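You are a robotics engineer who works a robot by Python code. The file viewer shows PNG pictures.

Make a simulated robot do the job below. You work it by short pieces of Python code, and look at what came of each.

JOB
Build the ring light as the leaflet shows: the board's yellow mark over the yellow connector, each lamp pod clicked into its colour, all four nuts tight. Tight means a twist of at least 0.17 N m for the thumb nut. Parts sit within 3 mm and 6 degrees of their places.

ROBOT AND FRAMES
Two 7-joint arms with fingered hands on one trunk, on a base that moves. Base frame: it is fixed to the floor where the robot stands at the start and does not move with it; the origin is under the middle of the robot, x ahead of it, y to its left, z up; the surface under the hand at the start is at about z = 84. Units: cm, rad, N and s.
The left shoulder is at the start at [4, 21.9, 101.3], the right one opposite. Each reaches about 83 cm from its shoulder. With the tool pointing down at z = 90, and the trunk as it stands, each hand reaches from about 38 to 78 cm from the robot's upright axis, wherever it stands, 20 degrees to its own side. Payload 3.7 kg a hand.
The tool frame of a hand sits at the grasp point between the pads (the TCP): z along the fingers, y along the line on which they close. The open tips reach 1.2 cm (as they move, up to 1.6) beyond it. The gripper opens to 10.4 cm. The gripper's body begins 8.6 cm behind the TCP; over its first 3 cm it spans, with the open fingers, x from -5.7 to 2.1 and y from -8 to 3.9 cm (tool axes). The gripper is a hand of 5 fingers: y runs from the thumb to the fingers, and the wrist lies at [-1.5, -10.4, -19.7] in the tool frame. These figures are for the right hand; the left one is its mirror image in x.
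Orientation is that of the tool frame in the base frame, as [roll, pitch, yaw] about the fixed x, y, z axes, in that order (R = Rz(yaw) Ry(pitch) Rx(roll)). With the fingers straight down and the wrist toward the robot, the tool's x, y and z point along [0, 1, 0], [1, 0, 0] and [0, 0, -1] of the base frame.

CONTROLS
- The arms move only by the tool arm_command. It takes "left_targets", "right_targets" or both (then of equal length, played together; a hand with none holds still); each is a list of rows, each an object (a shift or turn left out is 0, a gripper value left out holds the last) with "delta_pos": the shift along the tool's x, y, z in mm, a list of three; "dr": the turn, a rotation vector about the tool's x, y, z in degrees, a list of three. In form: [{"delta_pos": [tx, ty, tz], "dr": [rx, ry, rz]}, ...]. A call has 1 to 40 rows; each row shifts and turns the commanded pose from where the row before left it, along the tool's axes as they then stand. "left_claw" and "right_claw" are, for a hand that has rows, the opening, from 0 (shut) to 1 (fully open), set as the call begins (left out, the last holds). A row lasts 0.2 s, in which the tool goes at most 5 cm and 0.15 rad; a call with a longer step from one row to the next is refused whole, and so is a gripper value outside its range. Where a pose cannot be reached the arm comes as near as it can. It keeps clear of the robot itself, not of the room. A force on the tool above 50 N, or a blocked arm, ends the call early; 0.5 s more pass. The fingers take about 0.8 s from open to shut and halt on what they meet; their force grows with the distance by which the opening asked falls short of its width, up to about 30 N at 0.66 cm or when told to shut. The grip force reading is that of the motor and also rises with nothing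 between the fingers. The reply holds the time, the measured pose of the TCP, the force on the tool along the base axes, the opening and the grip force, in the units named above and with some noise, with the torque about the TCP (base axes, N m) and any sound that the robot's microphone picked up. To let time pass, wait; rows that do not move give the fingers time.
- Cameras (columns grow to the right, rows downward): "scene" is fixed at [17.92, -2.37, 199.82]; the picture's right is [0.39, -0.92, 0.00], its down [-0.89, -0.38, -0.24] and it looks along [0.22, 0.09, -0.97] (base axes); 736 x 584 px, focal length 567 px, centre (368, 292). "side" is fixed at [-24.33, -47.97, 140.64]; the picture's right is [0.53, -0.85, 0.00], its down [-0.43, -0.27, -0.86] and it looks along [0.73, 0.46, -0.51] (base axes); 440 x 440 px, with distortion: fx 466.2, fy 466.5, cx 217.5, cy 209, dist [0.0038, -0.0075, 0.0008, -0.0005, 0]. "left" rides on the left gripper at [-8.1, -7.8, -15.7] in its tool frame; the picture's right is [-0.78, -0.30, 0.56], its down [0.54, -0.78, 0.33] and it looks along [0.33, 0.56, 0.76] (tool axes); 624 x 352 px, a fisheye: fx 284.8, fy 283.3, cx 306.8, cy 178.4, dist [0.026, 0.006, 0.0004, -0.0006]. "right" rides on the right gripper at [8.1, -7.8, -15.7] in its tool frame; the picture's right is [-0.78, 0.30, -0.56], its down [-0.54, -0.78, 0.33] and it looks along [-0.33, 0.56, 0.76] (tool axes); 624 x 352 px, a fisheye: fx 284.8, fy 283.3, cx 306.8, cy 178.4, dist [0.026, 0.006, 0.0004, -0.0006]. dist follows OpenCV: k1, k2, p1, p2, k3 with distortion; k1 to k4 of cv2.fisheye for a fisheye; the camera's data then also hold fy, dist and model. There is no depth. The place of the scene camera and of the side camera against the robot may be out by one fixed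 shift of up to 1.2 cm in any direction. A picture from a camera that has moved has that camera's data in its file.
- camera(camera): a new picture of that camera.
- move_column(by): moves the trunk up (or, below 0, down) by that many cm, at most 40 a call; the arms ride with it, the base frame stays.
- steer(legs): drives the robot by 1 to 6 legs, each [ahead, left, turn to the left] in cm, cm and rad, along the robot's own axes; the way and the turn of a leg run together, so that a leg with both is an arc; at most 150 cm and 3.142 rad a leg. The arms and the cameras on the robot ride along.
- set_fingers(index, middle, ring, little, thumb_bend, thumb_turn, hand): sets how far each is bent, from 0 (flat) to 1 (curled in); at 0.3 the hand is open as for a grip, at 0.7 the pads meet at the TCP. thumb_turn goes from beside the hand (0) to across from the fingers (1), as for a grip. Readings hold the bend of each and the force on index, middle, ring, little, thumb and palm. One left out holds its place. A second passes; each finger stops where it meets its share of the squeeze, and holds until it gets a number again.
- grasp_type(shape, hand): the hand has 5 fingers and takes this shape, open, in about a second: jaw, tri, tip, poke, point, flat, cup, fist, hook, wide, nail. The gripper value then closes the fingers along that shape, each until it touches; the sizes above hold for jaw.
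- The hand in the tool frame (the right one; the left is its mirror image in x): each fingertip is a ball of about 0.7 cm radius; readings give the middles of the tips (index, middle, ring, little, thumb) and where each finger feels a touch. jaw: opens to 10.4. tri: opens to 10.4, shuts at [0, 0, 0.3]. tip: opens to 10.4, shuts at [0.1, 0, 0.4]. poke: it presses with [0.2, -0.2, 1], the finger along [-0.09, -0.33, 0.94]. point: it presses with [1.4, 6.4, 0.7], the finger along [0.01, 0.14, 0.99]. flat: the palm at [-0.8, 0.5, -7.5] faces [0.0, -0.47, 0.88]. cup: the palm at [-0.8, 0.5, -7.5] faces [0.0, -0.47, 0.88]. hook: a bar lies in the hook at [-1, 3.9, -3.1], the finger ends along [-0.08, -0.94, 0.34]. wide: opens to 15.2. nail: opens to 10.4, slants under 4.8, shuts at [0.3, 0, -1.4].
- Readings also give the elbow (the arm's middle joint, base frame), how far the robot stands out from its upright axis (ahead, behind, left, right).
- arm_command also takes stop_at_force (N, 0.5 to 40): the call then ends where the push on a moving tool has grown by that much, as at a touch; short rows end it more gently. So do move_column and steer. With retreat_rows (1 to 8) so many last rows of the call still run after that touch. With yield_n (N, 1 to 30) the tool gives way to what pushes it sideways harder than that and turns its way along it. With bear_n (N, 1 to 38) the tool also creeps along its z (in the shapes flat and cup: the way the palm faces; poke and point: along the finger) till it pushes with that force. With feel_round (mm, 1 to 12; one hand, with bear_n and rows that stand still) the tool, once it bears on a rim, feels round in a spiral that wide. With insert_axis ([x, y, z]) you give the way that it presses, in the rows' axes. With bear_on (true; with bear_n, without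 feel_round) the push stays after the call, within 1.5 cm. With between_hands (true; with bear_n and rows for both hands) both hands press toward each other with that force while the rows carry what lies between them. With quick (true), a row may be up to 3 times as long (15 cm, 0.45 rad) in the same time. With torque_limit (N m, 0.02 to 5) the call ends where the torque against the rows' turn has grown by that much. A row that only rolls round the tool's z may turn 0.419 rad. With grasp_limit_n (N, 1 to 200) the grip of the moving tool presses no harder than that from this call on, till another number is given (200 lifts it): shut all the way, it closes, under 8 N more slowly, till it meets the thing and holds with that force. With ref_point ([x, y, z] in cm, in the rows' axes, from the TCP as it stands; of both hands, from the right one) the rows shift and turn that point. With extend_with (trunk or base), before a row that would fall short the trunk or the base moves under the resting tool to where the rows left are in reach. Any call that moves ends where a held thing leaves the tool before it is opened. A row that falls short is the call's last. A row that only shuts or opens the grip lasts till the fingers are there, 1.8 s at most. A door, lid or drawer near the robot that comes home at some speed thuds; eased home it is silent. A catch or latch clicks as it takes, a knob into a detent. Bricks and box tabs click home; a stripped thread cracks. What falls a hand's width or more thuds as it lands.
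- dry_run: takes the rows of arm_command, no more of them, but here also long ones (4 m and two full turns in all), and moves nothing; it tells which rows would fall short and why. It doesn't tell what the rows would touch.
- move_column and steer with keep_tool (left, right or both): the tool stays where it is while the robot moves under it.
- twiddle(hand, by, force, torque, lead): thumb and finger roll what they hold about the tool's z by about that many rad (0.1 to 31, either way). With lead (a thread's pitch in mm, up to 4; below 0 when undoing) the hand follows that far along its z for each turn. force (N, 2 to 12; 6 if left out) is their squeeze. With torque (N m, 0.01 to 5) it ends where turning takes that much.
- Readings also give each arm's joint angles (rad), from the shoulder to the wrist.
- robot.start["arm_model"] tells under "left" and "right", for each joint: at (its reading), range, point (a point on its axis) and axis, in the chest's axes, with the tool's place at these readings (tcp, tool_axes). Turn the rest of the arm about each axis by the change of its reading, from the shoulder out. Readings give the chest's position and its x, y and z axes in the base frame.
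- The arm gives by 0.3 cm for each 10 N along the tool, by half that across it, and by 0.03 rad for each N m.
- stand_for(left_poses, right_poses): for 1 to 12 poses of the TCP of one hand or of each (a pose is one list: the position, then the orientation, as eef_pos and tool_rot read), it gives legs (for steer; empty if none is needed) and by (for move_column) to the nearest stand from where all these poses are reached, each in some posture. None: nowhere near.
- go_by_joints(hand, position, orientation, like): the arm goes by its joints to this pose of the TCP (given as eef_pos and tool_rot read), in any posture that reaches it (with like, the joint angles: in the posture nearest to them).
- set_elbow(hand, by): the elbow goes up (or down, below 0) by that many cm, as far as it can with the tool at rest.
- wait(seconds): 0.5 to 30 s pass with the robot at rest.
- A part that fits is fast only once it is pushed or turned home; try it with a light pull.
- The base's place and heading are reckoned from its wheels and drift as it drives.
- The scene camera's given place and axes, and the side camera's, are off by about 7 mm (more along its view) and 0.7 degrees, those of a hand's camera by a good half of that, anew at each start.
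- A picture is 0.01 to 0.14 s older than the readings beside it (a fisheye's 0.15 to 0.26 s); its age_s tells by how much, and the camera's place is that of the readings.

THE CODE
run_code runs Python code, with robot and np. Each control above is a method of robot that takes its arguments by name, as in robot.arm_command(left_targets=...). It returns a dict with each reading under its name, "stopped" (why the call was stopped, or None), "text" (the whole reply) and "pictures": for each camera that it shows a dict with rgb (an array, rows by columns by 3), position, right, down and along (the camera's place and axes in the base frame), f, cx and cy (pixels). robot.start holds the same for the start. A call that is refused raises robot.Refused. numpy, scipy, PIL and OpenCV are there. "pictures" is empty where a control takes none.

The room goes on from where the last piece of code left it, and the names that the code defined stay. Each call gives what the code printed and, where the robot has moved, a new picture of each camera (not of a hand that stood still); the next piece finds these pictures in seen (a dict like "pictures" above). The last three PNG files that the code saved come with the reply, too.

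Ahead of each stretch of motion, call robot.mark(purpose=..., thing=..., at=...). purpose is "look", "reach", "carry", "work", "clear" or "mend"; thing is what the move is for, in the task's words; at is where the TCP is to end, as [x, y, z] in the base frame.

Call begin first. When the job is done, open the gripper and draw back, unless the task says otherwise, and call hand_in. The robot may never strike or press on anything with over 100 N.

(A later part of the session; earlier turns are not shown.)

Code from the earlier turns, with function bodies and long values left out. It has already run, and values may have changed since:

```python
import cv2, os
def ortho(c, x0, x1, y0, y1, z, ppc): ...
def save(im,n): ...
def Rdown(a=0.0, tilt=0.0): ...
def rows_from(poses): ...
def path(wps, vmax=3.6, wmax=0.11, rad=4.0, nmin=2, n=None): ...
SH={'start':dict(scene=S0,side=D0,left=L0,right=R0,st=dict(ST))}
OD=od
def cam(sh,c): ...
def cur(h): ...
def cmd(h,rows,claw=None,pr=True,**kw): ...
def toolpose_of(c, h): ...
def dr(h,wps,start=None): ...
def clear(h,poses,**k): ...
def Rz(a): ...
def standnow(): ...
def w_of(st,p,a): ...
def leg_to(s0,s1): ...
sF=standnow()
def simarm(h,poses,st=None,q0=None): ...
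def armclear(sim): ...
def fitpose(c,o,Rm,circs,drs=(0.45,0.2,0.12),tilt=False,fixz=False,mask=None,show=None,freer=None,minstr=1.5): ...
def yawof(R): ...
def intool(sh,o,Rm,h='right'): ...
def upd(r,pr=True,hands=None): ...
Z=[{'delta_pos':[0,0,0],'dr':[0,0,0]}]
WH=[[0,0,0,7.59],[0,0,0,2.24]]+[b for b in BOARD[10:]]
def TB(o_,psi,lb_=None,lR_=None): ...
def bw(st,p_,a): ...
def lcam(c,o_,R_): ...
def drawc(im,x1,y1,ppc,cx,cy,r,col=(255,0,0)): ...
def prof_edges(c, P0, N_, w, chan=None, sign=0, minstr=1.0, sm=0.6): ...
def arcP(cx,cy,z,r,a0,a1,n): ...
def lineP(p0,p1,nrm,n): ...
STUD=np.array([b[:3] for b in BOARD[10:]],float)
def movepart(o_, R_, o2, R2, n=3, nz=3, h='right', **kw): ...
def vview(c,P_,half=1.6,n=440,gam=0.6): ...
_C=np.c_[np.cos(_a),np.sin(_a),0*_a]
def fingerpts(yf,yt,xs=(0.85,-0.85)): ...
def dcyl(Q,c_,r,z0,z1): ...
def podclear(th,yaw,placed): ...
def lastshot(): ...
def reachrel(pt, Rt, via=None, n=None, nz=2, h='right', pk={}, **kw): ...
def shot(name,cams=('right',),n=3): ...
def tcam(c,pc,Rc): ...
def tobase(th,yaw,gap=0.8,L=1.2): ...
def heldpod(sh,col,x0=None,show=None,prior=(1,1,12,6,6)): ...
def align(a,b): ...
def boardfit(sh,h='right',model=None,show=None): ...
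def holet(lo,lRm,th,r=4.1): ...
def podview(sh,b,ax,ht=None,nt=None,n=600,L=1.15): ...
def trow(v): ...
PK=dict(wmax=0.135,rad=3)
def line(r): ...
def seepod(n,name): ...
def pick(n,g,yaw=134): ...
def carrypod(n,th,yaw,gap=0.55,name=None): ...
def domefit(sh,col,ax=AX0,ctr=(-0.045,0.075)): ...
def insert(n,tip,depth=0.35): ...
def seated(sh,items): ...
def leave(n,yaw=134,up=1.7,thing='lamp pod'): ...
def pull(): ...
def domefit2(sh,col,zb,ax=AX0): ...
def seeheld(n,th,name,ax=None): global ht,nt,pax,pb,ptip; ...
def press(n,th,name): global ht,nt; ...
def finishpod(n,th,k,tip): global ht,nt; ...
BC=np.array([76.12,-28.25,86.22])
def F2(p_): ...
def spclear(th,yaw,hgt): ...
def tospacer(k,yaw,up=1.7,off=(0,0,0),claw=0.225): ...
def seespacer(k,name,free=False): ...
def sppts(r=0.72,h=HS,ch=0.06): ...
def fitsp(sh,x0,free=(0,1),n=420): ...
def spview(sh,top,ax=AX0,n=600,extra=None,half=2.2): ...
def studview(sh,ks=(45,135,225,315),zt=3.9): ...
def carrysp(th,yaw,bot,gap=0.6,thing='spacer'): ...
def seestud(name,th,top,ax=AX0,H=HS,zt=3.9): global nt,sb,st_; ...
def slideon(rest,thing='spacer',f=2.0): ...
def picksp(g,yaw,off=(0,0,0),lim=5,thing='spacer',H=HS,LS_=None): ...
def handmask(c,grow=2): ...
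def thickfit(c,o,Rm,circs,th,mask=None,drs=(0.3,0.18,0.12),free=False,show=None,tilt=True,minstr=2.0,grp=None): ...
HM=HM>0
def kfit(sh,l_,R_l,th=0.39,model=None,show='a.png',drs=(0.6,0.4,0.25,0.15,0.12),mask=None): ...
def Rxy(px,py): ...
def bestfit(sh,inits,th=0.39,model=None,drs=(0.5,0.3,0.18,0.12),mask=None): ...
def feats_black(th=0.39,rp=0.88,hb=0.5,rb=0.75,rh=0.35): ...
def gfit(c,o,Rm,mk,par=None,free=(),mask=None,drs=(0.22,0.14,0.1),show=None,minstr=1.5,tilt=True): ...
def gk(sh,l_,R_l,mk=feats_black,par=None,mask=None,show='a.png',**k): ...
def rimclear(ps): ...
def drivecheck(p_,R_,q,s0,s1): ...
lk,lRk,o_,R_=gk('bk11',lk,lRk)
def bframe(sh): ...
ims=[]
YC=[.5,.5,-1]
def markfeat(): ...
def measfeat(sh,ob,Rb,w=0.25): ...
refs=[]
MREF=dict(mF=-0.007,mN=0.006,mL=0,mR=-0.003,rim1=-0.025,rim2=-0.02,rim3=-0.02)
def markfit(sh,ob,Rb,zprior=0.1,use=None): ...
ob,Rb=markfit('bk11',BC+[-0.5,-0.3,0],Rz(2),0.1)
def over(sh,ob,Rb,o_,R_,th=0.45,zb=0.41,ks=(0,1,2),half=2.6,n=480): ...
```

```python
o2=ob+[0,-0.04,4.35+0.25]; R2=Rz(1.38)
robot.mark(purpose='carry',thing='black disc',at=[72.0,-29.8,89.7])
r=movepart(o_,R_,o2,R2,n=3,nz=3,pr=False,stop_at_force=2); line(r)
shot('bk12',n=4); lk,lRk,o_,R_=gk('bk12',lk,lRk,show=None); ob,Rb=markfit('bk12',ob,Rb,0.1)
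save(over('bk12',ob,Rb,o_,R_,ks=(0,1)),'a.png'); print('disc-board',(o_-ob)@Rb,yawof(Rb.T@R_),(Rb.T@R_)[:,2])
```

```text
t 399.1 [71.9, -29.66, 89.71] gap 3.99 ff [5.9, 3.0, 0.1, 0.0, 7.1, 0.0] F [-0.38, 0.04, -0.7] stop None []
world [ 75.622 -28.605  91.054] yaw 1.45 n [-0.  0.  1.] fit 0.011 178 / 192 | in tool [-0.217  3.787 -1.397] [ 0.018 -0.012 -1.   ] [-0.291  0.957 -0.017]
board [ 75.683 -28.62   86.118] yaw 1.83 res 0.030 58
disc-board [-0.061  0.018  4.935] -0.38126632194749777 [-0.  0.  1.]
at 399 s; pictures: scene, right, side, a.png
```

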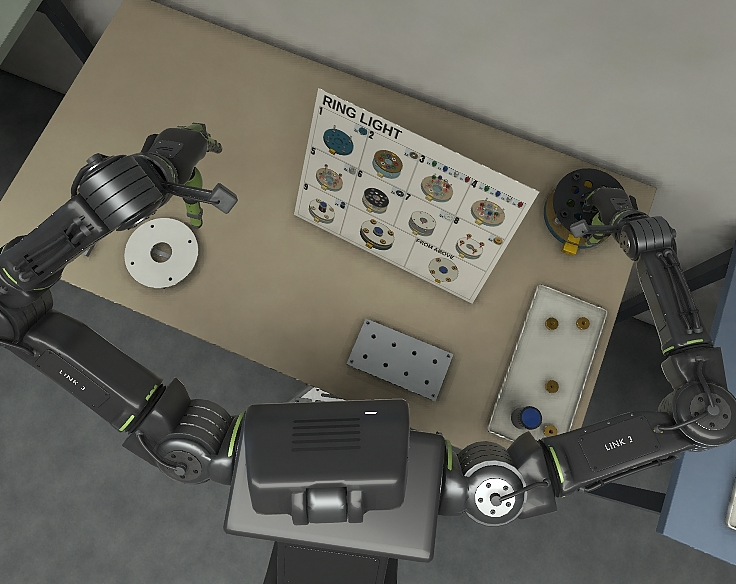

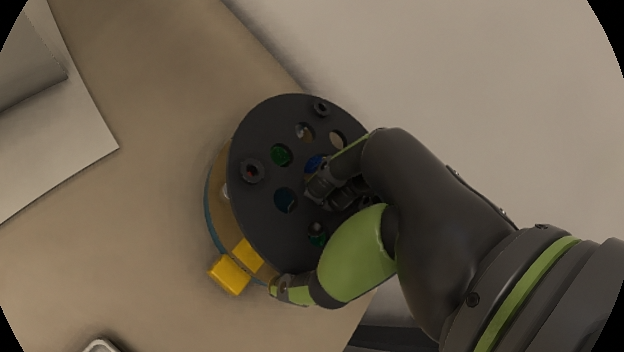

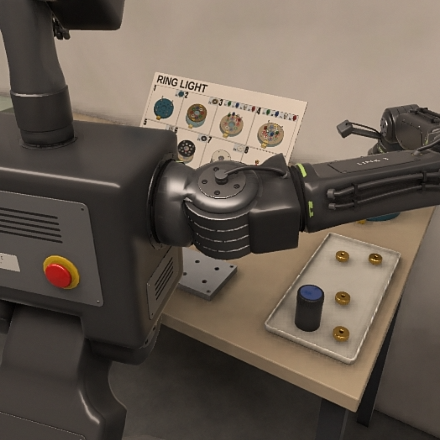

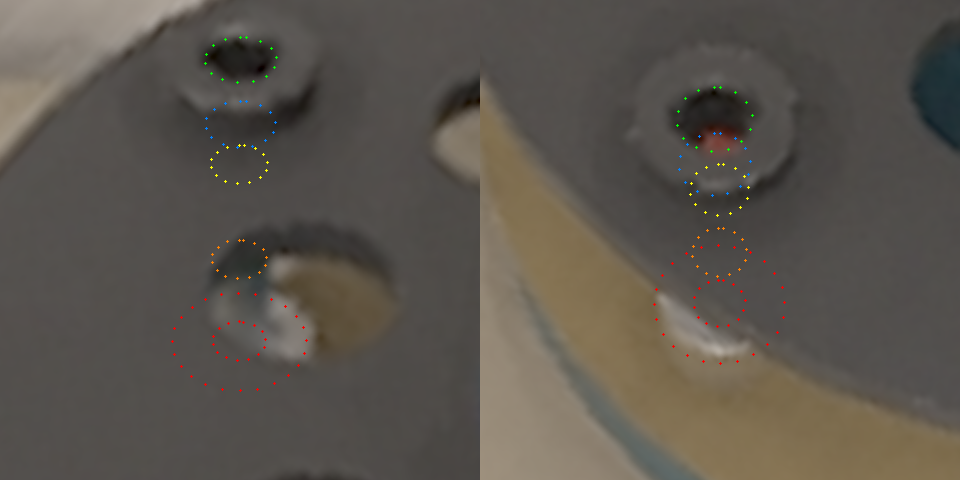

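```python
for z in (86.22,86.3):
    ob,Rb=markfit('bk12',np.array([75.58,-28.59,z]),Rz(1.7),0.01,use=('mN','mL','mR','rim1','rim2')); print('disc-board',(o_-ob)@Rb,yawof(Rb.T@R_))
save(over('bk12',ob,Rb,o_,R_,ks=(0,1)),'a.png')
```

```text
board [ 75.683 -28.598  86.22 ] yaw 1.83 res 0.012 48
disc-board [-0.061 -0.004  4.833] -0.3784949804255145
board [ 75.658 -28.599  86.3  ] yaw 1.68 res 0.012 48
disc-board [-0.036 -0.005  4.754] -0.23328480864973528
at 399 s; pictures: a.png
```

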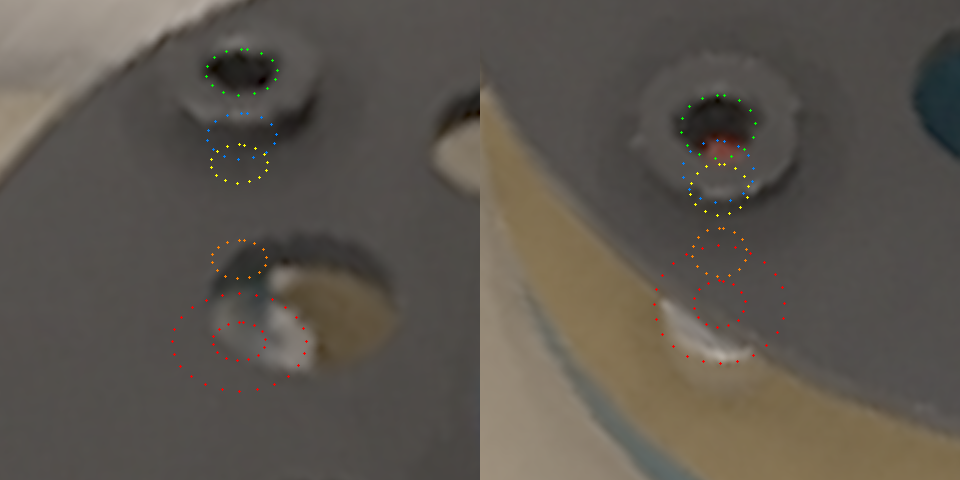

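```python
pc,Rc=toolpose_of(SH['bk12']['right'],'right')
d0=Rc.T@np.array([0.045,-0.02,-0.2]); d1=Rc.T@np.array([0,0,-0.15])
r=cmd('right',[trow(d0)]+[trow(d1)]*6+Z*2,stop_at_force=2,pr=False); line(r); print(r.get('right_touch'),r['right_ft_torque'])
shot('bk13',n=4); lk,lRk,o_,R_=gk('bk13',lk,lRk,show=None); ob,Rb=markfit('bk13',ob,Rb,0.01,use=('mN','mL','mR','rim1','rim2'))
save(over('bk13',ob,Rb,o_,R_,ks=(0,1)),'a.png'); print('disc-board',(o_-ob)@Rb,yawof(Rb.T@R_),(Rb.T@R_)[:,2])
```

```text
t 400.7 [71.91, -29.73, 89.14] gap 4.01 ff [6.5, 2.9, 0.1, 0.0, 7.2, 0.1] F [1.5, 0.0, 0.3] stop stopped in row 6 (right hand): the force on the tool changed by as much as was asked; the commanded pose now lies on the row's line, as far along as the tool got []
[[0.92, 1.75, -1.07], [-1.71, 2.05, -1.02], None, None, [-0.1, -3.79, -0.85]] [0.02, 0.06, -0.03]
world [ 75.671 -28.561  90.56 ] yaw 1.47 n [0.006 0.    1.   ] fit 0.012 167 / 182 | in tool [-0.219  3.755 -1.494] [ 0.015 -0.009 -1.   ] [-0.29   0.957 -0.013]
board [ 75.748 -28.542  86.299] yaw 1.76 res 0.011 47
disc-board [-0.078 -0.017  4.261] -0.283300640699473 [ 0.006 -0.     1.   ]
at 401 s; pictures: scene, right, side, a.png
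```

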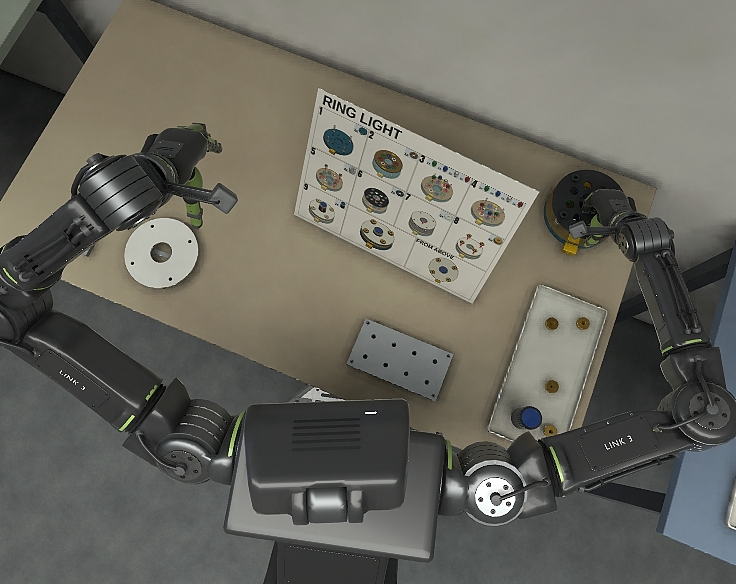

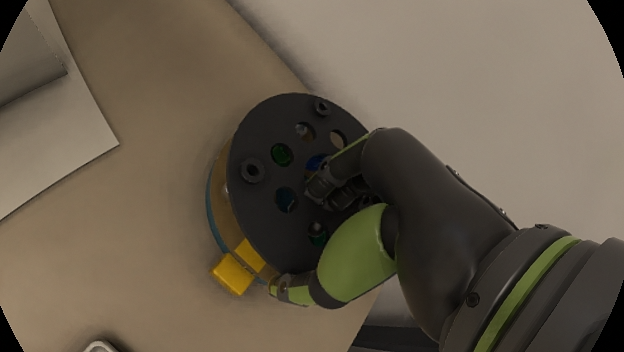

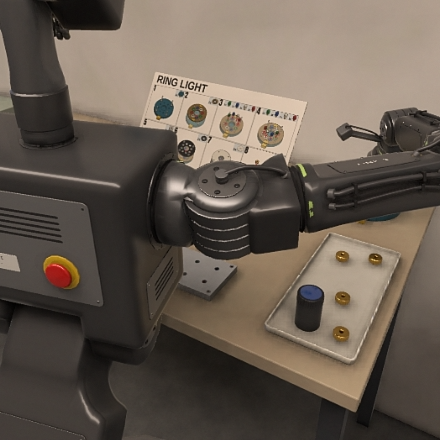

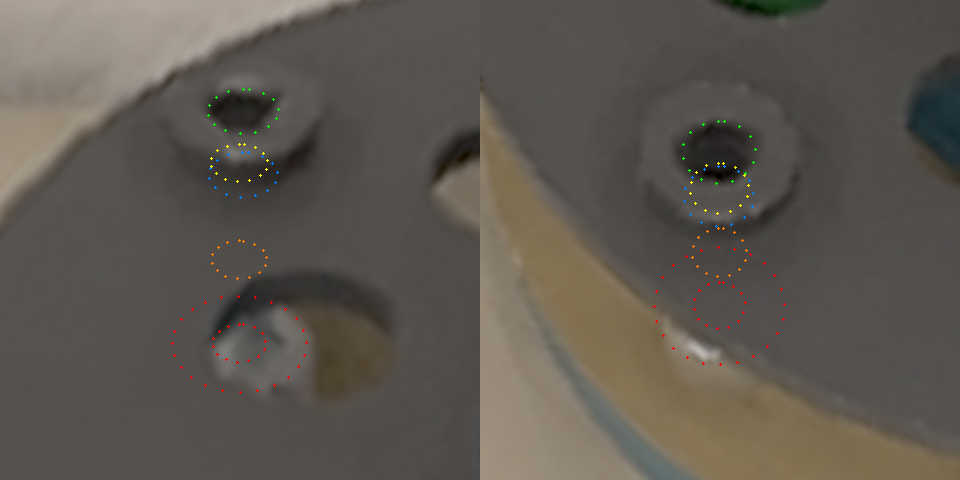

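```python
pc,Rc=toolpose_of(SH['bk13']['right'],'right')
d0=Rc.T@np.array([0.13,0.0,-0.03]); d1=Rc.T@np.array([0.01,0,-0.15])
r=cmd('right',[trow(d0)]+[trow(d1)]*4+Z*2,stop_at_force=3,pr=False); line(r); print(r.get('right_touch'),r['right_ft_torque'])
shot('bk14',n=4); lk,lRk,o_,R_=gk('bk14',lk,lRk,show=None); ob,Rb=markfit('bk14',ob,Rb,0.01,use=('mN','rim1','rim2','mL'))
save(over('bk14',ob,Rb,o_,R_,ks=(0,1)),'a.png'); print('disc-board',(o_-ob)@Rb,yawof(Rb.T@R_),(Rb.T@R_)[:,2])
```

```text
t 402.3 [72.02, -29.76, 88.5] gap 4.01 ff [6.0, 2.9, 0.1, 0.1, 7.2, 0.0] F [0.4, 0.14, -0.69] stop None []
[[0.89, 1.8, -1.03], [-1.69, 1.99, -1.09], None, None, [-0.12, -3.8, -0.87]] [0.02, 0.04, -0.02]
world [ 75.697 -28.798  89.953] yaw 1.74 n [-0.001  0.018  1.   ] fit 0.014 148 / 175 | in tool [-0.19   3.749 -1.504] [ 0.036 -0.009 -0.999] [-0.286  0.958 -0.018]
board [ 75.636 -28.734  86.298] yaw 1.65 res 0.012 39
disc-board [ 0.059 -0.066  3.655] 0.08779076756958135 [-0.     0.018  1.   ]
at 402 s; pictures: scene, right, side, a.png
```

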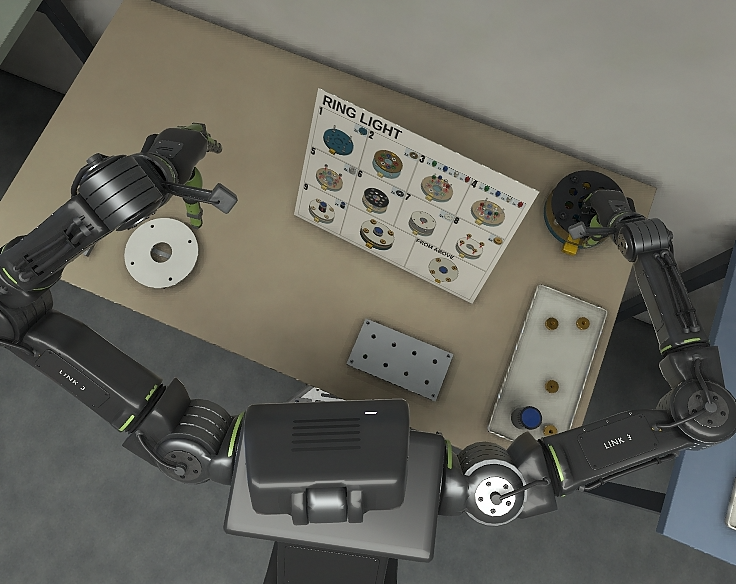

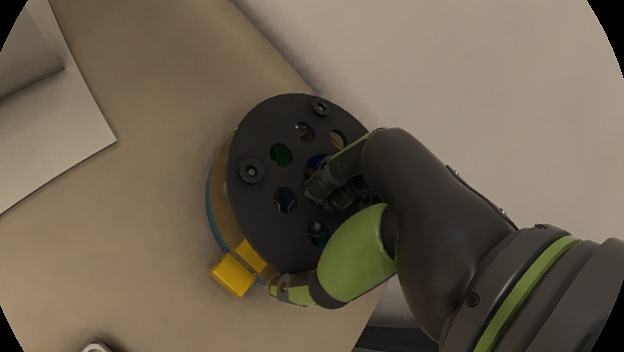

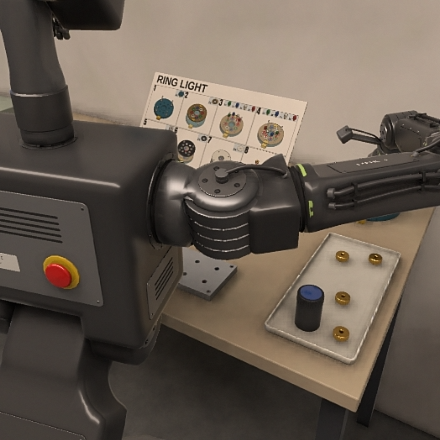

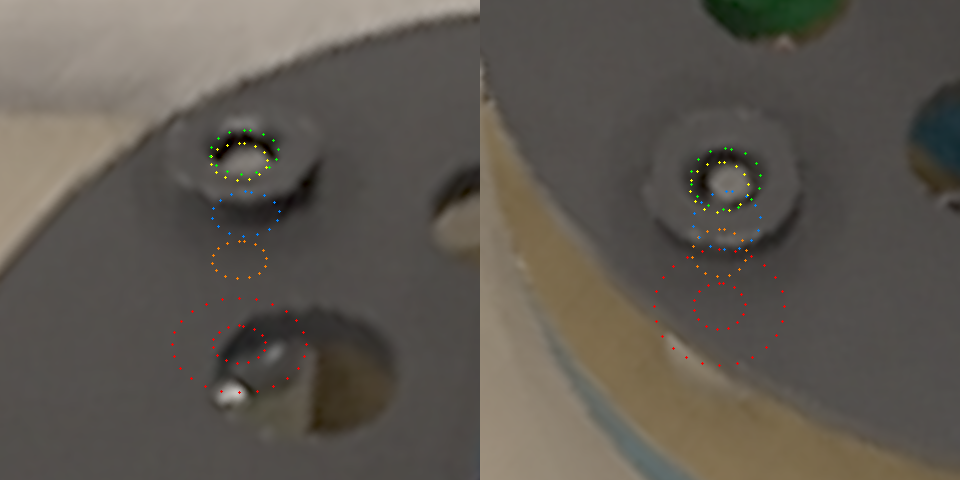

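```python
pc,Rc=toolpose_of(SH['bk14']['right'],'right'); d1=Rc.T@np.array([0,0,-0.17])
r=cmd('right',[trow(d1)]*3,stop_at_force=1.5,pr=False); line(r); print(r.get('right_touch'))
robot.mark(purpose='clear',thing='black disc',at=[float(v) for v in cur('right')[0]])
r=upd(robot.set_fingers(index=0.5,middle=0.5,thumb_bend=0.35,hand='right'),False); line(r); print(r.get('right_touch'),r['right_fingertips']); print(r['text'][-300:])
shot('bk15',n=4)
l_,R_l=intool('bk15',ob+[0,0,1.65],Rb); lk,lRk,o_,R_=gk('bk15',l_,R_l,drs=(0.35,0.22,0.14,0.1)); print('disc-board',(o_-ob)@Rb,yawof(Rb.T@R_),(Rb.T@R_)[:,2])
```

```text
t 403.7 [71.88, -29.8, 88.44] gap 4.57 ff [0.9, 0.0, 0.0, 0.0, 1.9, 0.0] F [-1.0, -0.4, -0.7] stop stopped in row 3 (right hand): the force on the tool changed by as much as was asked; the commanded pose now lies on the row's line, as far along as the tool got []
[[0.92, 1.9, -0.56], None, None, None, [-0.19, -3.7, -0.9]]
t 404.9 [71.98, -29.71, 88.28] gap 7.12 ff [0.0, 0.1, 0.0, 0.0, 0.1, 0.0] F [-0.27, 0.13, -0.25] stop None []
None [[0.66, 3.27, 0.35], [-1.06, 3.34, 0.37], [-2.51, -0.65, -5.47], [-3.56, -0.86, -6.23], [-0.43, -5.3, 0.36]]
, -0.744, 0.288]
right_elbow: [36.7, -46.97, 113.98]
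trunk travel left (down, up): [-34.6, 12.5]
robot x, y, heading: [6.9, -3.0, 0.255]
stands out: [62.8, 37.6, 53.9, 57.1]
chest position: [7.22, -2.84, 110.73]
chest axes: [[0.9677, 0.252, -0.0014], [-0.252, 0.9677, 0.0006], [0.0015, -0.0002, 1.0]]
world [ 75.616 -28.777  88.021] yaw 1.44 n [0.    0.002 1.   ] fit 0.018 151 / 211 | in tool [-0.359  3.708  0.3  ] [ 0.018 -0.012 -1.   ] [-0.29   0.957 -0.016]
disc-board [-0.021 -0.043  1.723] -0.20938921311326936 [0.    0.002 1.   ]
at 405 s; pictures: scene, right, side, a.png
```

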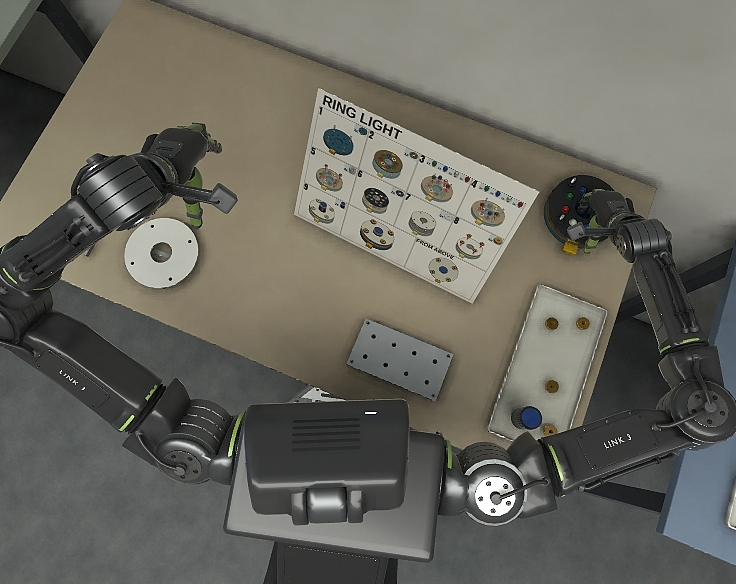

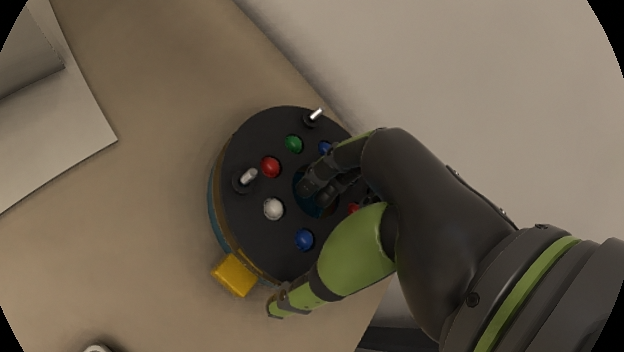

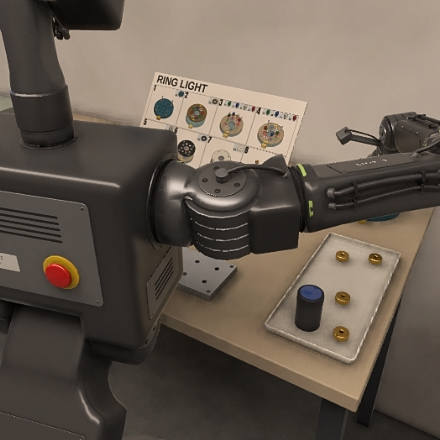

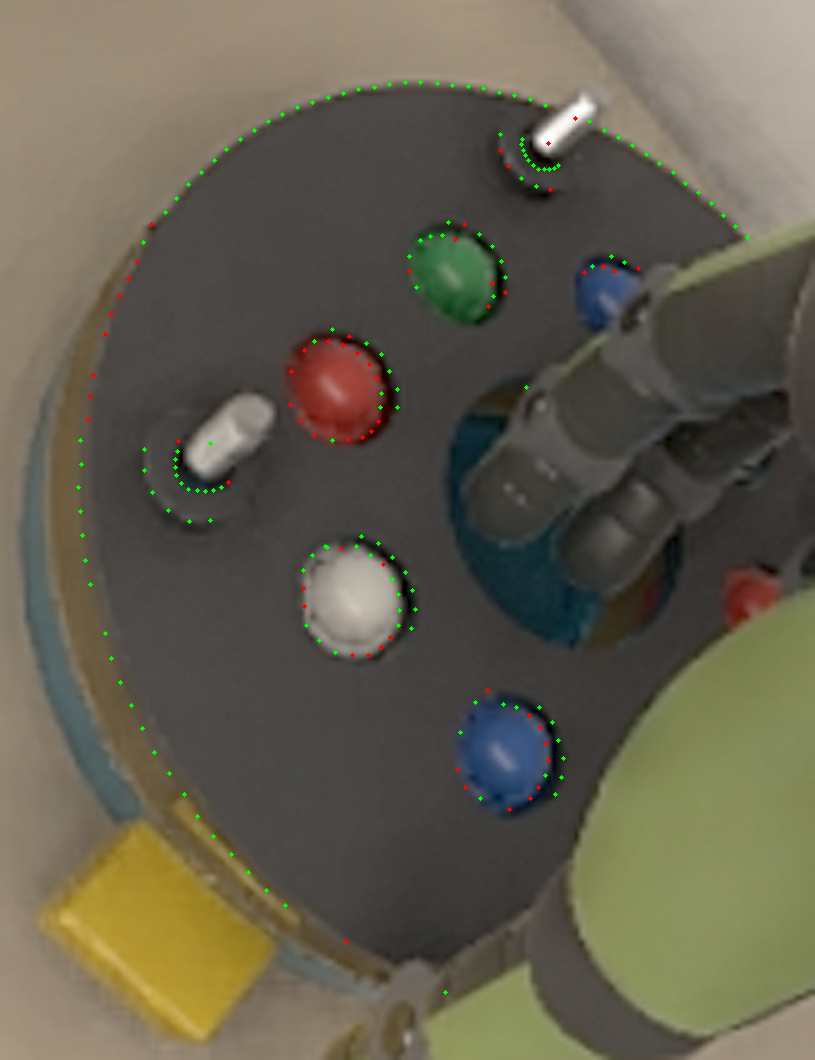

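```python
BC3,BY3=ob.copy(),yawof(Rb); BC3[2]=86.28
p,R=cur('right'); s0=standnow(); pc_,Rc_=w_of(s0,[31,-27,101],35)
wout=[(p+[0,0,5],R),(np.array([62,-29,99.]),Rdown(30)),(pc_,Rc_)]
ps=path([(p,R)]+wout,**PK); sim=simarm('right',ps); print(len(ps),clear('right',ps,gap=7),armclear(sim),dr('right',wout)); qc=sim[-1][0]
ctr=np.array([33.8,48.8,85.6])
for st in [(2,22,60,10),(2,18,55,10),(2,14,60,10),(-2,22,50,10),(0,22,45,10),(2,28,45,10),(0,28,35,10),(0,34,25,10)]:
    yw=12; p0,R0_=w_of(st,[31,-27,101],35); Rt=Rdown(yw); pt=ctr-Rt@np.array([0,3.2,-0.3])
    ps=path([(p0,R0_),(pt+[0,0,6],Rt),(pt,Rt)],**PK); sim=simarm('right',ps,st=st,q0=qc)
    print(st,len(ps),clear('right',ps,gap=6)[0],armclear(sim)[0],'err %.2f'%max(s[1] for s in sim),'mg %.2f'%sim[-1][2],sim[-1][0],sim[-1][3][3],sim[-1][3][5])
print([ (j['range']) for j in robot.start['arm_model']['right']['joints']] if 'joints' in robot.start['arm_model']['right'] else robot.start['arm_model']['right'].keys())
```

```text
14 (7.1, 9, 3) (14.1, 0, array([ 37., -47., 114.])) every row is in reach
(2, 22, 60, 10) 16 17.5 6.6 err 6.69 mg 0.28 [ 1.797  0.363 -2.024  2.226  1.232 -1.73   2.703] [ 45.939  35.519 117.174] [ 20.769  44.498 105.039]
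(2, 18, 55, 10) 15 14.1 8.0 err 3.21 mg 0.34 [ 1.794  0.215 -2.002  2.005  1.238 -1.663  2.55 ] [ 43.815  31.133 117.356] [ 20.769  44.497 105.038]
(2, 14, 60, 10) 16 15.2 6.1 err 1.51 mg 0.35 [ 1.781  0.25  -2.003  1.913  1.246 -1.661  2.509] [ 43.402  30.081 116.927] [ 20.769  44.497 105.038]
(-2, 22, 50, 10) 15 16.6 13.5 err 2.94 mg 0.37 [ 1.796  0.306 -2.015  2.089  1.157 -1.638  2.475] [ 42.601  29.168 117.277] [ 20.768  44.496 105.038]
(0, 22, 45, 10) 14 13.9 13.7 err 3.72 mg 0.39 [ 1.803  0.158 -1.998  2.028  1.189 -1.618  2.475] [ 42.304  29.074 117.678] [ 20.768  44.496 105.038]
(2, 28, 45, 10) 14 13.3 12.3 err 8.69 mg 0.25 [ 1.815  0.194 -2.012  2.261  1.195 -1.684  2.659] [ 44.963  34.117 118.013] [ 20.769  44.498 105.038]
(0, 28, 35, 10) 13 13.5 17.8 err 6.06 mg 0.38 [ 1.818  0.105 -1.996  2.135  1.146 -1.599  2.474] [ 41.94   29.004 118.197] [ 20.768  44.496 105.038]
(0, 34, 25, 10) 13 14.4 20.5 err 7.92 mg 0.27 [ 1.83   0.085 -1.999  2.24   1.08  -1.575  2.446] [ 41.153  28.268 118.548] [ 20.768  44.496 105.038]
dict_keys(['at', 'range', 'point', 'axis', 'slides', 'tcp', 'tool_axes'])
at 405 s; pictures: scene, side
```

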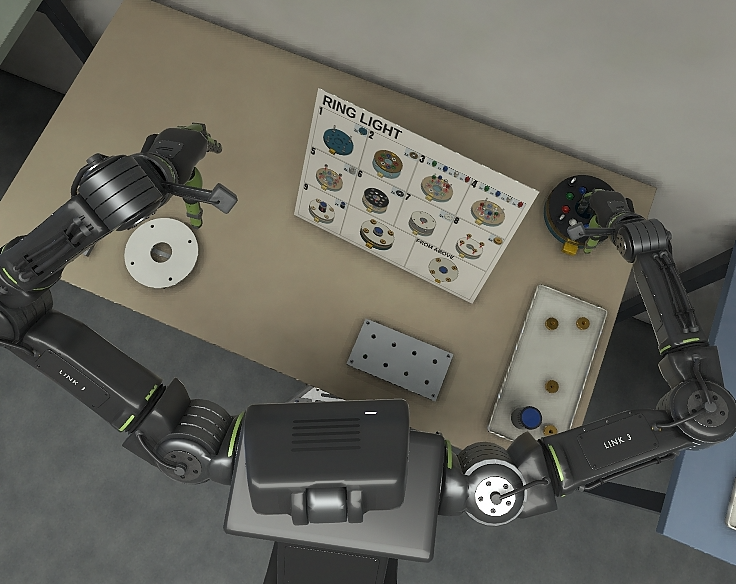

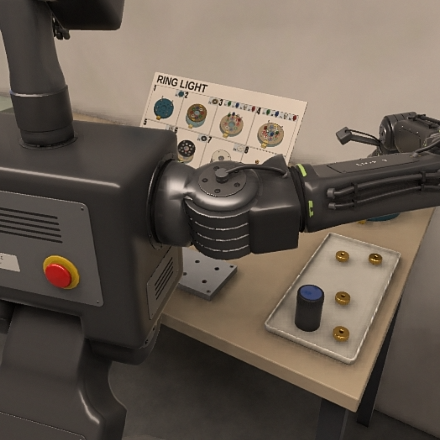

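```python
for st in [(3,4,55,10),(2,8,55,10),(2,8,50,10),(2,10,45,10),(0,10,50,10),(2,4,60,10),(2,0,60,10),(2,12,50,10)]:
    yw=12; p0,R0_=w_of(st,[31,-27,101],35); Rt=Rdown(yw); pt=ctr-Rt@np.array([0,3.2,-0.3])
    ps=path([(p0,R0_),(np.array([38,37,99.]),Rdown(50)),(pt+[0,0,6],Rt),(pt,Rt)],**PK); sim=simarm('right',ps,st=st,q0=qc)
    lb,lR=np.array([0,3.8,-1.4]),Rdown(12).T
    print(st,len(ps),clear('right',ps,gap=6)[0],armclear(sim)[0],'err %.2f'%max(s[1] for s in sim),'mg %.2f'%sim[-1][2],sim[-1][0],sim[-1][3][3],drivecheck(pc_,Rc_,qc,s0,st),drivecheck(*TB(*bw(st,[33,-24,104.5],19)),qc,st,sF))
print(robot.start['arm_model']['right']['range'])
```

```text
(3, 4, 55, 10) 17 12.1 7.3 err 0.00 mg 0.32 [ 1.748 -0.082 -2.016  1.35   1.313 -1.531  2.208] [ 37.299  22.815 115.904] [9.2 6.5 4. ] [9.8 8.6 6. ]
(2, 8, 55, 10) 16 13.3 7.8 err 0.00 mg 0.43 [ 1.774  0.028 -2.014  1.564  1.286 -1.557  2.308] [ 39.241  24.943 116.779] [8.8 6.6 4.1] [8.8 8.6 6. ]
(2, 8, 50, 10) 17 12.1 9.8 err 0.00 mg 0.32 [ 1.773 -0.08  -2.013  1.477  1.297 -1.524  2.249] [ 37.787  23.617 116.693] [11.8  6.8  4.3] [12.4  8.8  6.2]
(2, 10, 45, 10) 17 11.4 11.6 err 0.00 mg 0.26 [ 1.787 -0.141 -2.01   1.496  1.299 -1.505  2.246] [ 37.386  23.504 117.063] [14.3  7.   4.5] [14.9  9.   6.3]
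(0, 10, 50, 10) 16 14.0 11.3 err 0.00 mg 0.41 [ 1.779  0.008 -2.013  1.577  1.264 -1.527  2.267] [ 38.069  23.99  116.938] [13.2  7.2  4.7] [13.2  9.2  6.4]
(2, 4, 60, 10) 16 14.4 6.2 err 0.00 mg 0.45 [ 1.75   0.055 -2.015  1.449  1.289 -1.557  2.254] [ 38.45   23.807 116.026] [6.9 6.6 4.1] [6.9 8.6 6. ]
(2, 0, 60, 10) 17 14.2 6.6 err 0.00 mg 0.36 [ 1.717 -0.041 -2.018  1.219  1.305 -1.521  2.13 ] [ 35.81   21.324 114.95 ] [8.6 6.8 4.3] [8.9 8.8 6.2]
(2, 12, 50, 10) 16 12.4 9.6 err 0.00 mg 0.40 [ 1.797  0.003 -2.012  1.674  1.28  -1.555  2.356] [ 39.861  26.011 117.496] [10.8  6.7  4.1] [10.8  8.7  6.1]
[[-1.15192, 2.96706], [-0.40143, 2.56563], [-2.56563, 2.56563], [0.03491, 2.51327], [-2.86234, 2.86234], [-2.00713, 2.00713], [-3.00197, 3.00197]]
at 405 s; pictures: none, as the robot has not moved
```

```python
sW=(1,9,52,10)
def xfer(pose,sa,sb):
    Rr=Rz(sb[2]-sa[2]); return (pose[0]-np.r_[sa[:2],0])@Rr.T+np.r_[sb[:2],0],Rr@pose[1]
Rt=Rdown(12); pt=ctr-Rt@np.array([0,3.2,-0.3])
t=dr('right',wout+[xfer(x,sW,s0) for x in [(np.array([38,37,99.]),Rdown(50)),(pt+[0,0,6],Rt),(pt,Rt)]]); print(t)
assert t.startswith('every')
ps=path([(p,R)]+wout,**PK)
robot.mark(purpose='clear',thing='black disc',at=[float(v) for v in pc_])
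r=cmd('right',rows_from(ps),pr=False); line(r)
robot.mark(purpose='reach',thing='white disc',at=[float(v) for v in pt])
lg=leg_to(standnow(),sW); r=upd(robot.steer(legs=[lg]),False); print(r['stopped'],standnow())
CURST='L3'; OD['L3']=np.zeros(3)
shot('standL3',cams=('right','left','scene'),n=4)
ims=[]
for cn in ('left','right'):
    c=cam('standL3',cn); im=ortho(c,22,46,37,61,85.6,25); ims.append(im)
save(np.hstack(ims),'a.png')
```

```text
every row is in reach
t 407.9 [44.19, -21.25, 101.34] gap 7.17 ff [0.1, 0.0, 0.0, 0.1, 0.1, 0.0] F [0.2, 0.2, 0.0] stop None []
None (1.36, 8.35, np.float64(51.2224268846956), 9.75)
at 410 s; pictures: scene, right, left, side, a.png
```

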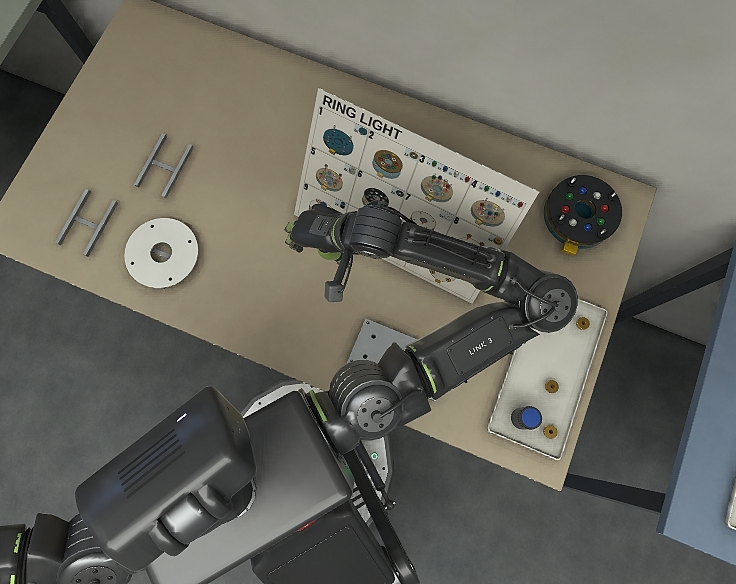

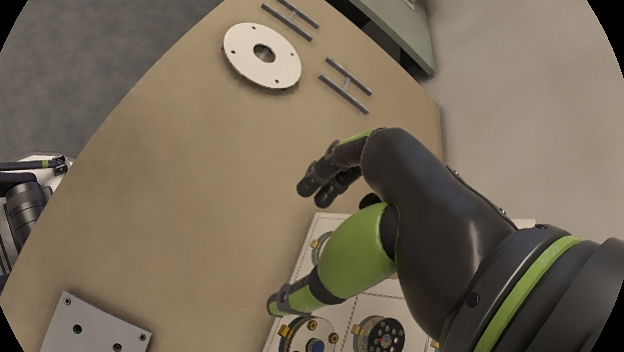

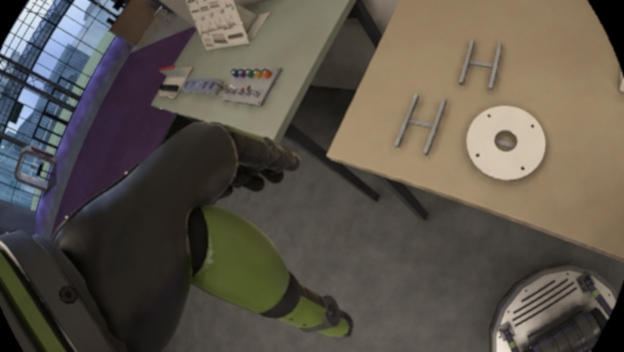

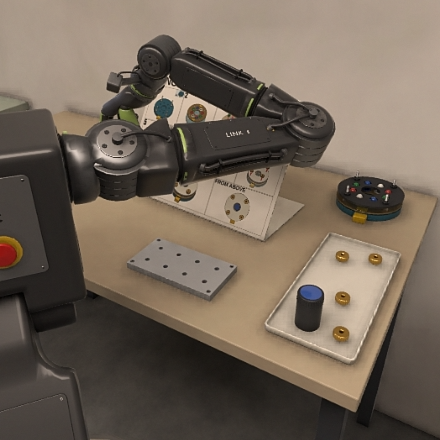

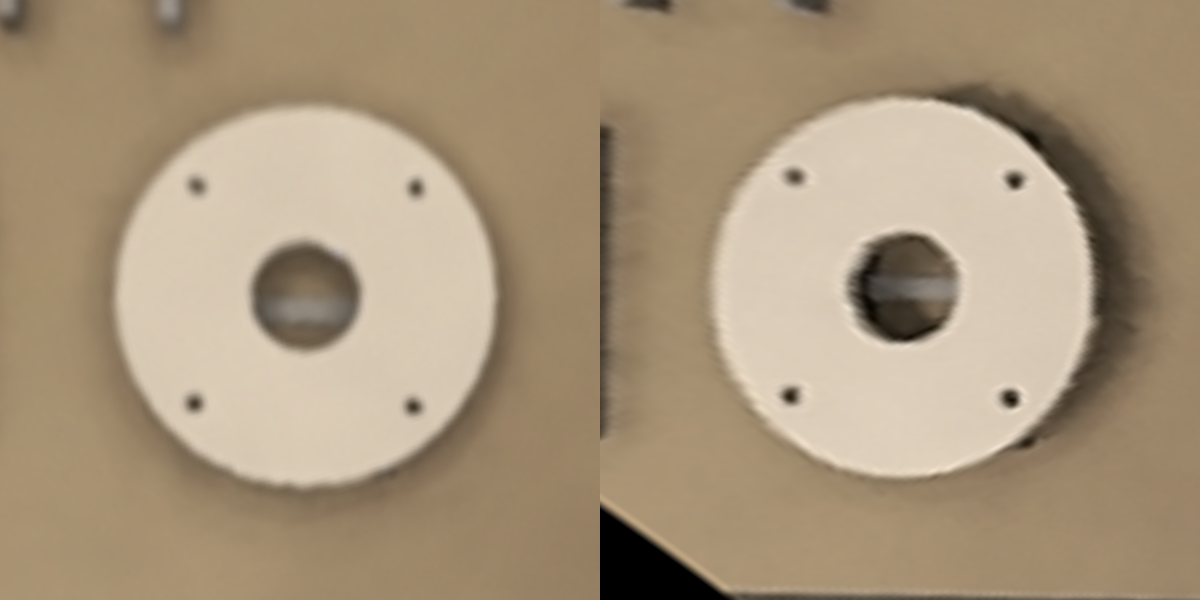

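```python
oW=np.array([34.35,48.85,85.6]); RW=Rz(-0.8); Rt=Rdown(11.5); pt=oW-Rt@np.array([0,2.8,2.0]); p,R=cur('right')
w=[(np.array([38,37,99.]),Rdown(45)),(pt+[0,0,4],Rt),(pt,Rt)]
ps=path([(p,R)]+w,**PK); sim=simarm('right',ps); t=dr('right',w); print(len(ps),clear('right',ps,gap=7),armclear(sim),t)
assert t.startswith('every')
robot.mark(purpose='reach',thing='white disc',at=[float(v) for v in pt])
r=cmd('right',rows_from(ps),pr=False); line(r)
r=upd(robot.set_fingers(index=0.61,middle=0.615,thumb_bend=0.3,hand='right'),False); print(r['right_fingertips'],r['right_bend'])
shot('wh1',n=4)
def feats_white(th=0.3,rh=0.35):
    F=[dict(c=(0,0),z=0,r=7.59,s=-1,k='out',th=th),dict(c=(0,0),z=0,r=2.23,s=1,k='hole',th=th)]
    for q in STUD: F+=[dict(c=q[:2],z=0,r=rh,s=1,k='all')]
    return F
o_,R_,i_=fitpose(cam('wh1','right'),oW,RW,WH,tilt=True,mask=HM,show='a.png'); print(o_,yawof(R_),R_[:,2],i_['med'],i_['inl'],i_['n'],intool('wh1',o_,R_))
```

```text
15 (12.8, 0, 1) (9.0, 3, array([ 49., -15., 115.])) every row is in reach
t 414.0 [31.79, 48.53, 87.38] gap 7.17 ff [0.1, 0.0, 0.0, 0.0, 0.0, 0.1] F [0.4, 0.5, -0.2] stop None []
[[0.62, 1.94, 0.37], [-1.11, 1.92, 0.41], [-2.51, -0.65, -5.47], [-3.56, -0.86, -6.23], [-0.45, -5.91, 0.09]] [0.61, 0.61, 0.95, 0.96, 0.33, 1.0]
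[34.23  48.986 85.583] -0.7923748812733824 [-0.001  0.004  1.   ] 0.013 97 110 (array([-0.138,  2.585,  1.728]), array([[-0.216,  0.976,  0.002],
       [ 0.976,  0.216, -0.002],
       [-0.002,  0.001, -1.   ]]))
at 415 s; pictures: scene, right, side, a.png
```

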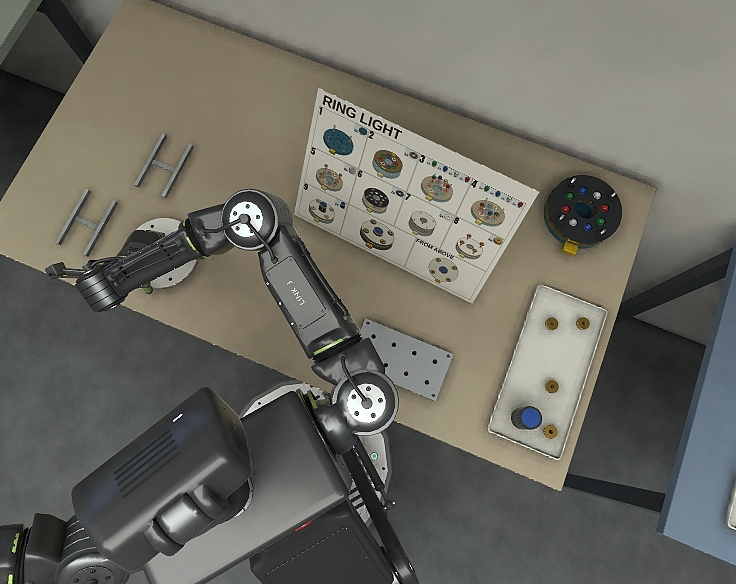

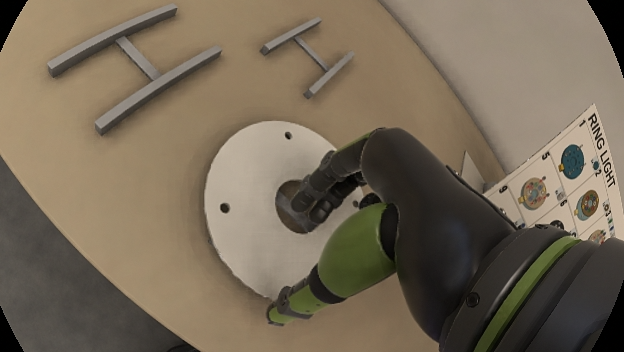

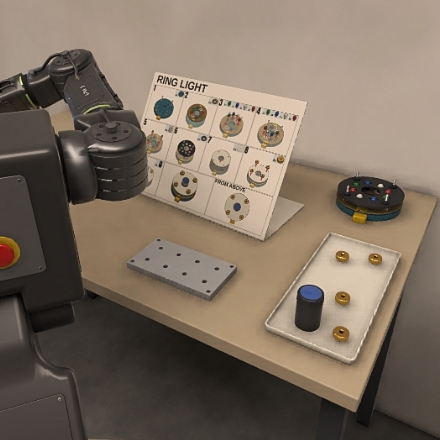

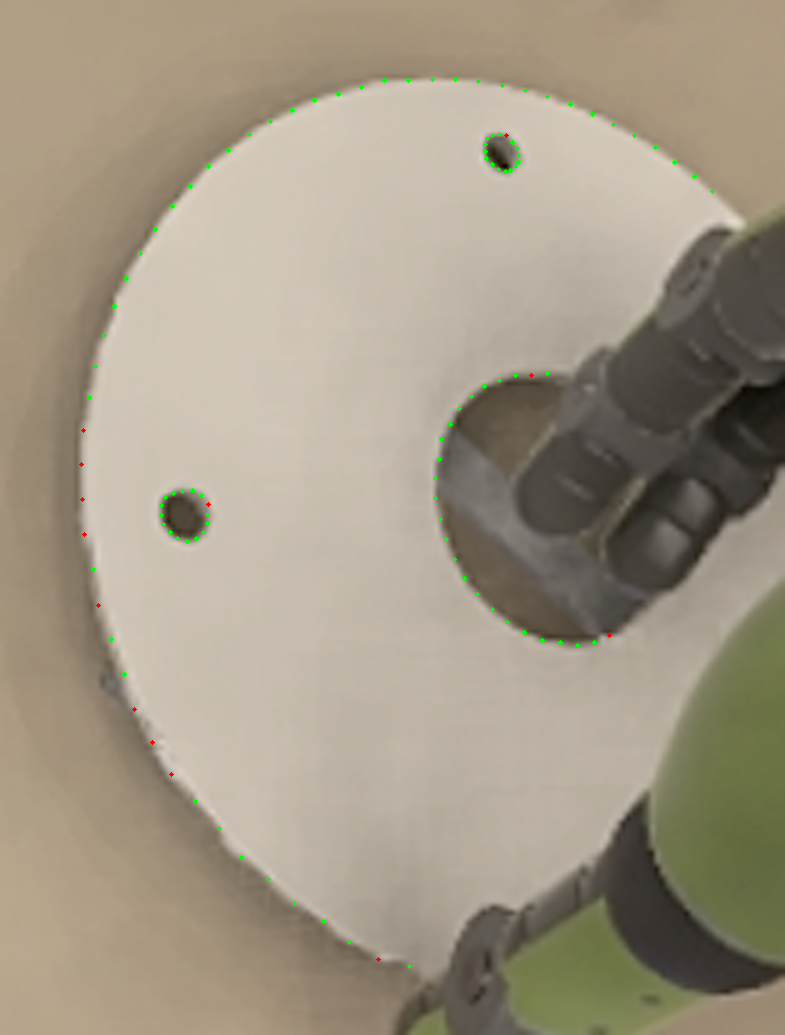

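```python
oW,RW=o_,R_; l2,R2=intool('wh1',oW,RW)
A_=np.array([-0.25,2.98,0.25]); B_=np.array([-0.28,3.32,-0.3]); d1=l2-A_; d2=A_-B_
robot.mark(purpose='reach',thing='white disc',at=[31.05,48.5,85.3])
rows=[trow(d1*[0.6,0.6,0.3]),trow(d1*[0.4,0.4,0.35]),trow(d1*[0,0,0.35]),trow(d2*[0.25,0.25,0.55]),trow(d2*[0.75,0.75,0.45])]+Z*2
r=cmd('right',rows,stop_at_force=2,pr=False); line(r); print(r.get('right_touch'))
shot('wh2',n=4); o_,R_,i_=fitpose(cam('wh2','right'),oW,RW,WH,tilt=True,mask=HM,show='a.png',drs=(0.3,0.2,0.12)); print(o_,yawof(R_),R_[:,2],i_['med'],i_['inl'],i_['n'],intool('wh2',o_,R_))
```

```text
t 416.6 [31.1, 48.33, 85.43] gap 6.32 ff [0.1, 0.1, 0.1, 0.1, 0.0, 0.0] F [0.44, 0.19, 0.3] stop None []
None
[34.319 48.92  85.557] -0.9388793184678915 [ 0.001 -0.001  1.   ] 0.013 85 95 (array([-0.22 ,  3.232, -0.131]), array([[-0.218,  0.976, -0.004],
       [ 0.976,  0.218, -0.003],
       [-0.002, -0.005, -1.   ]]))
at 417 s; pictures: scene, right, side, a.png
```

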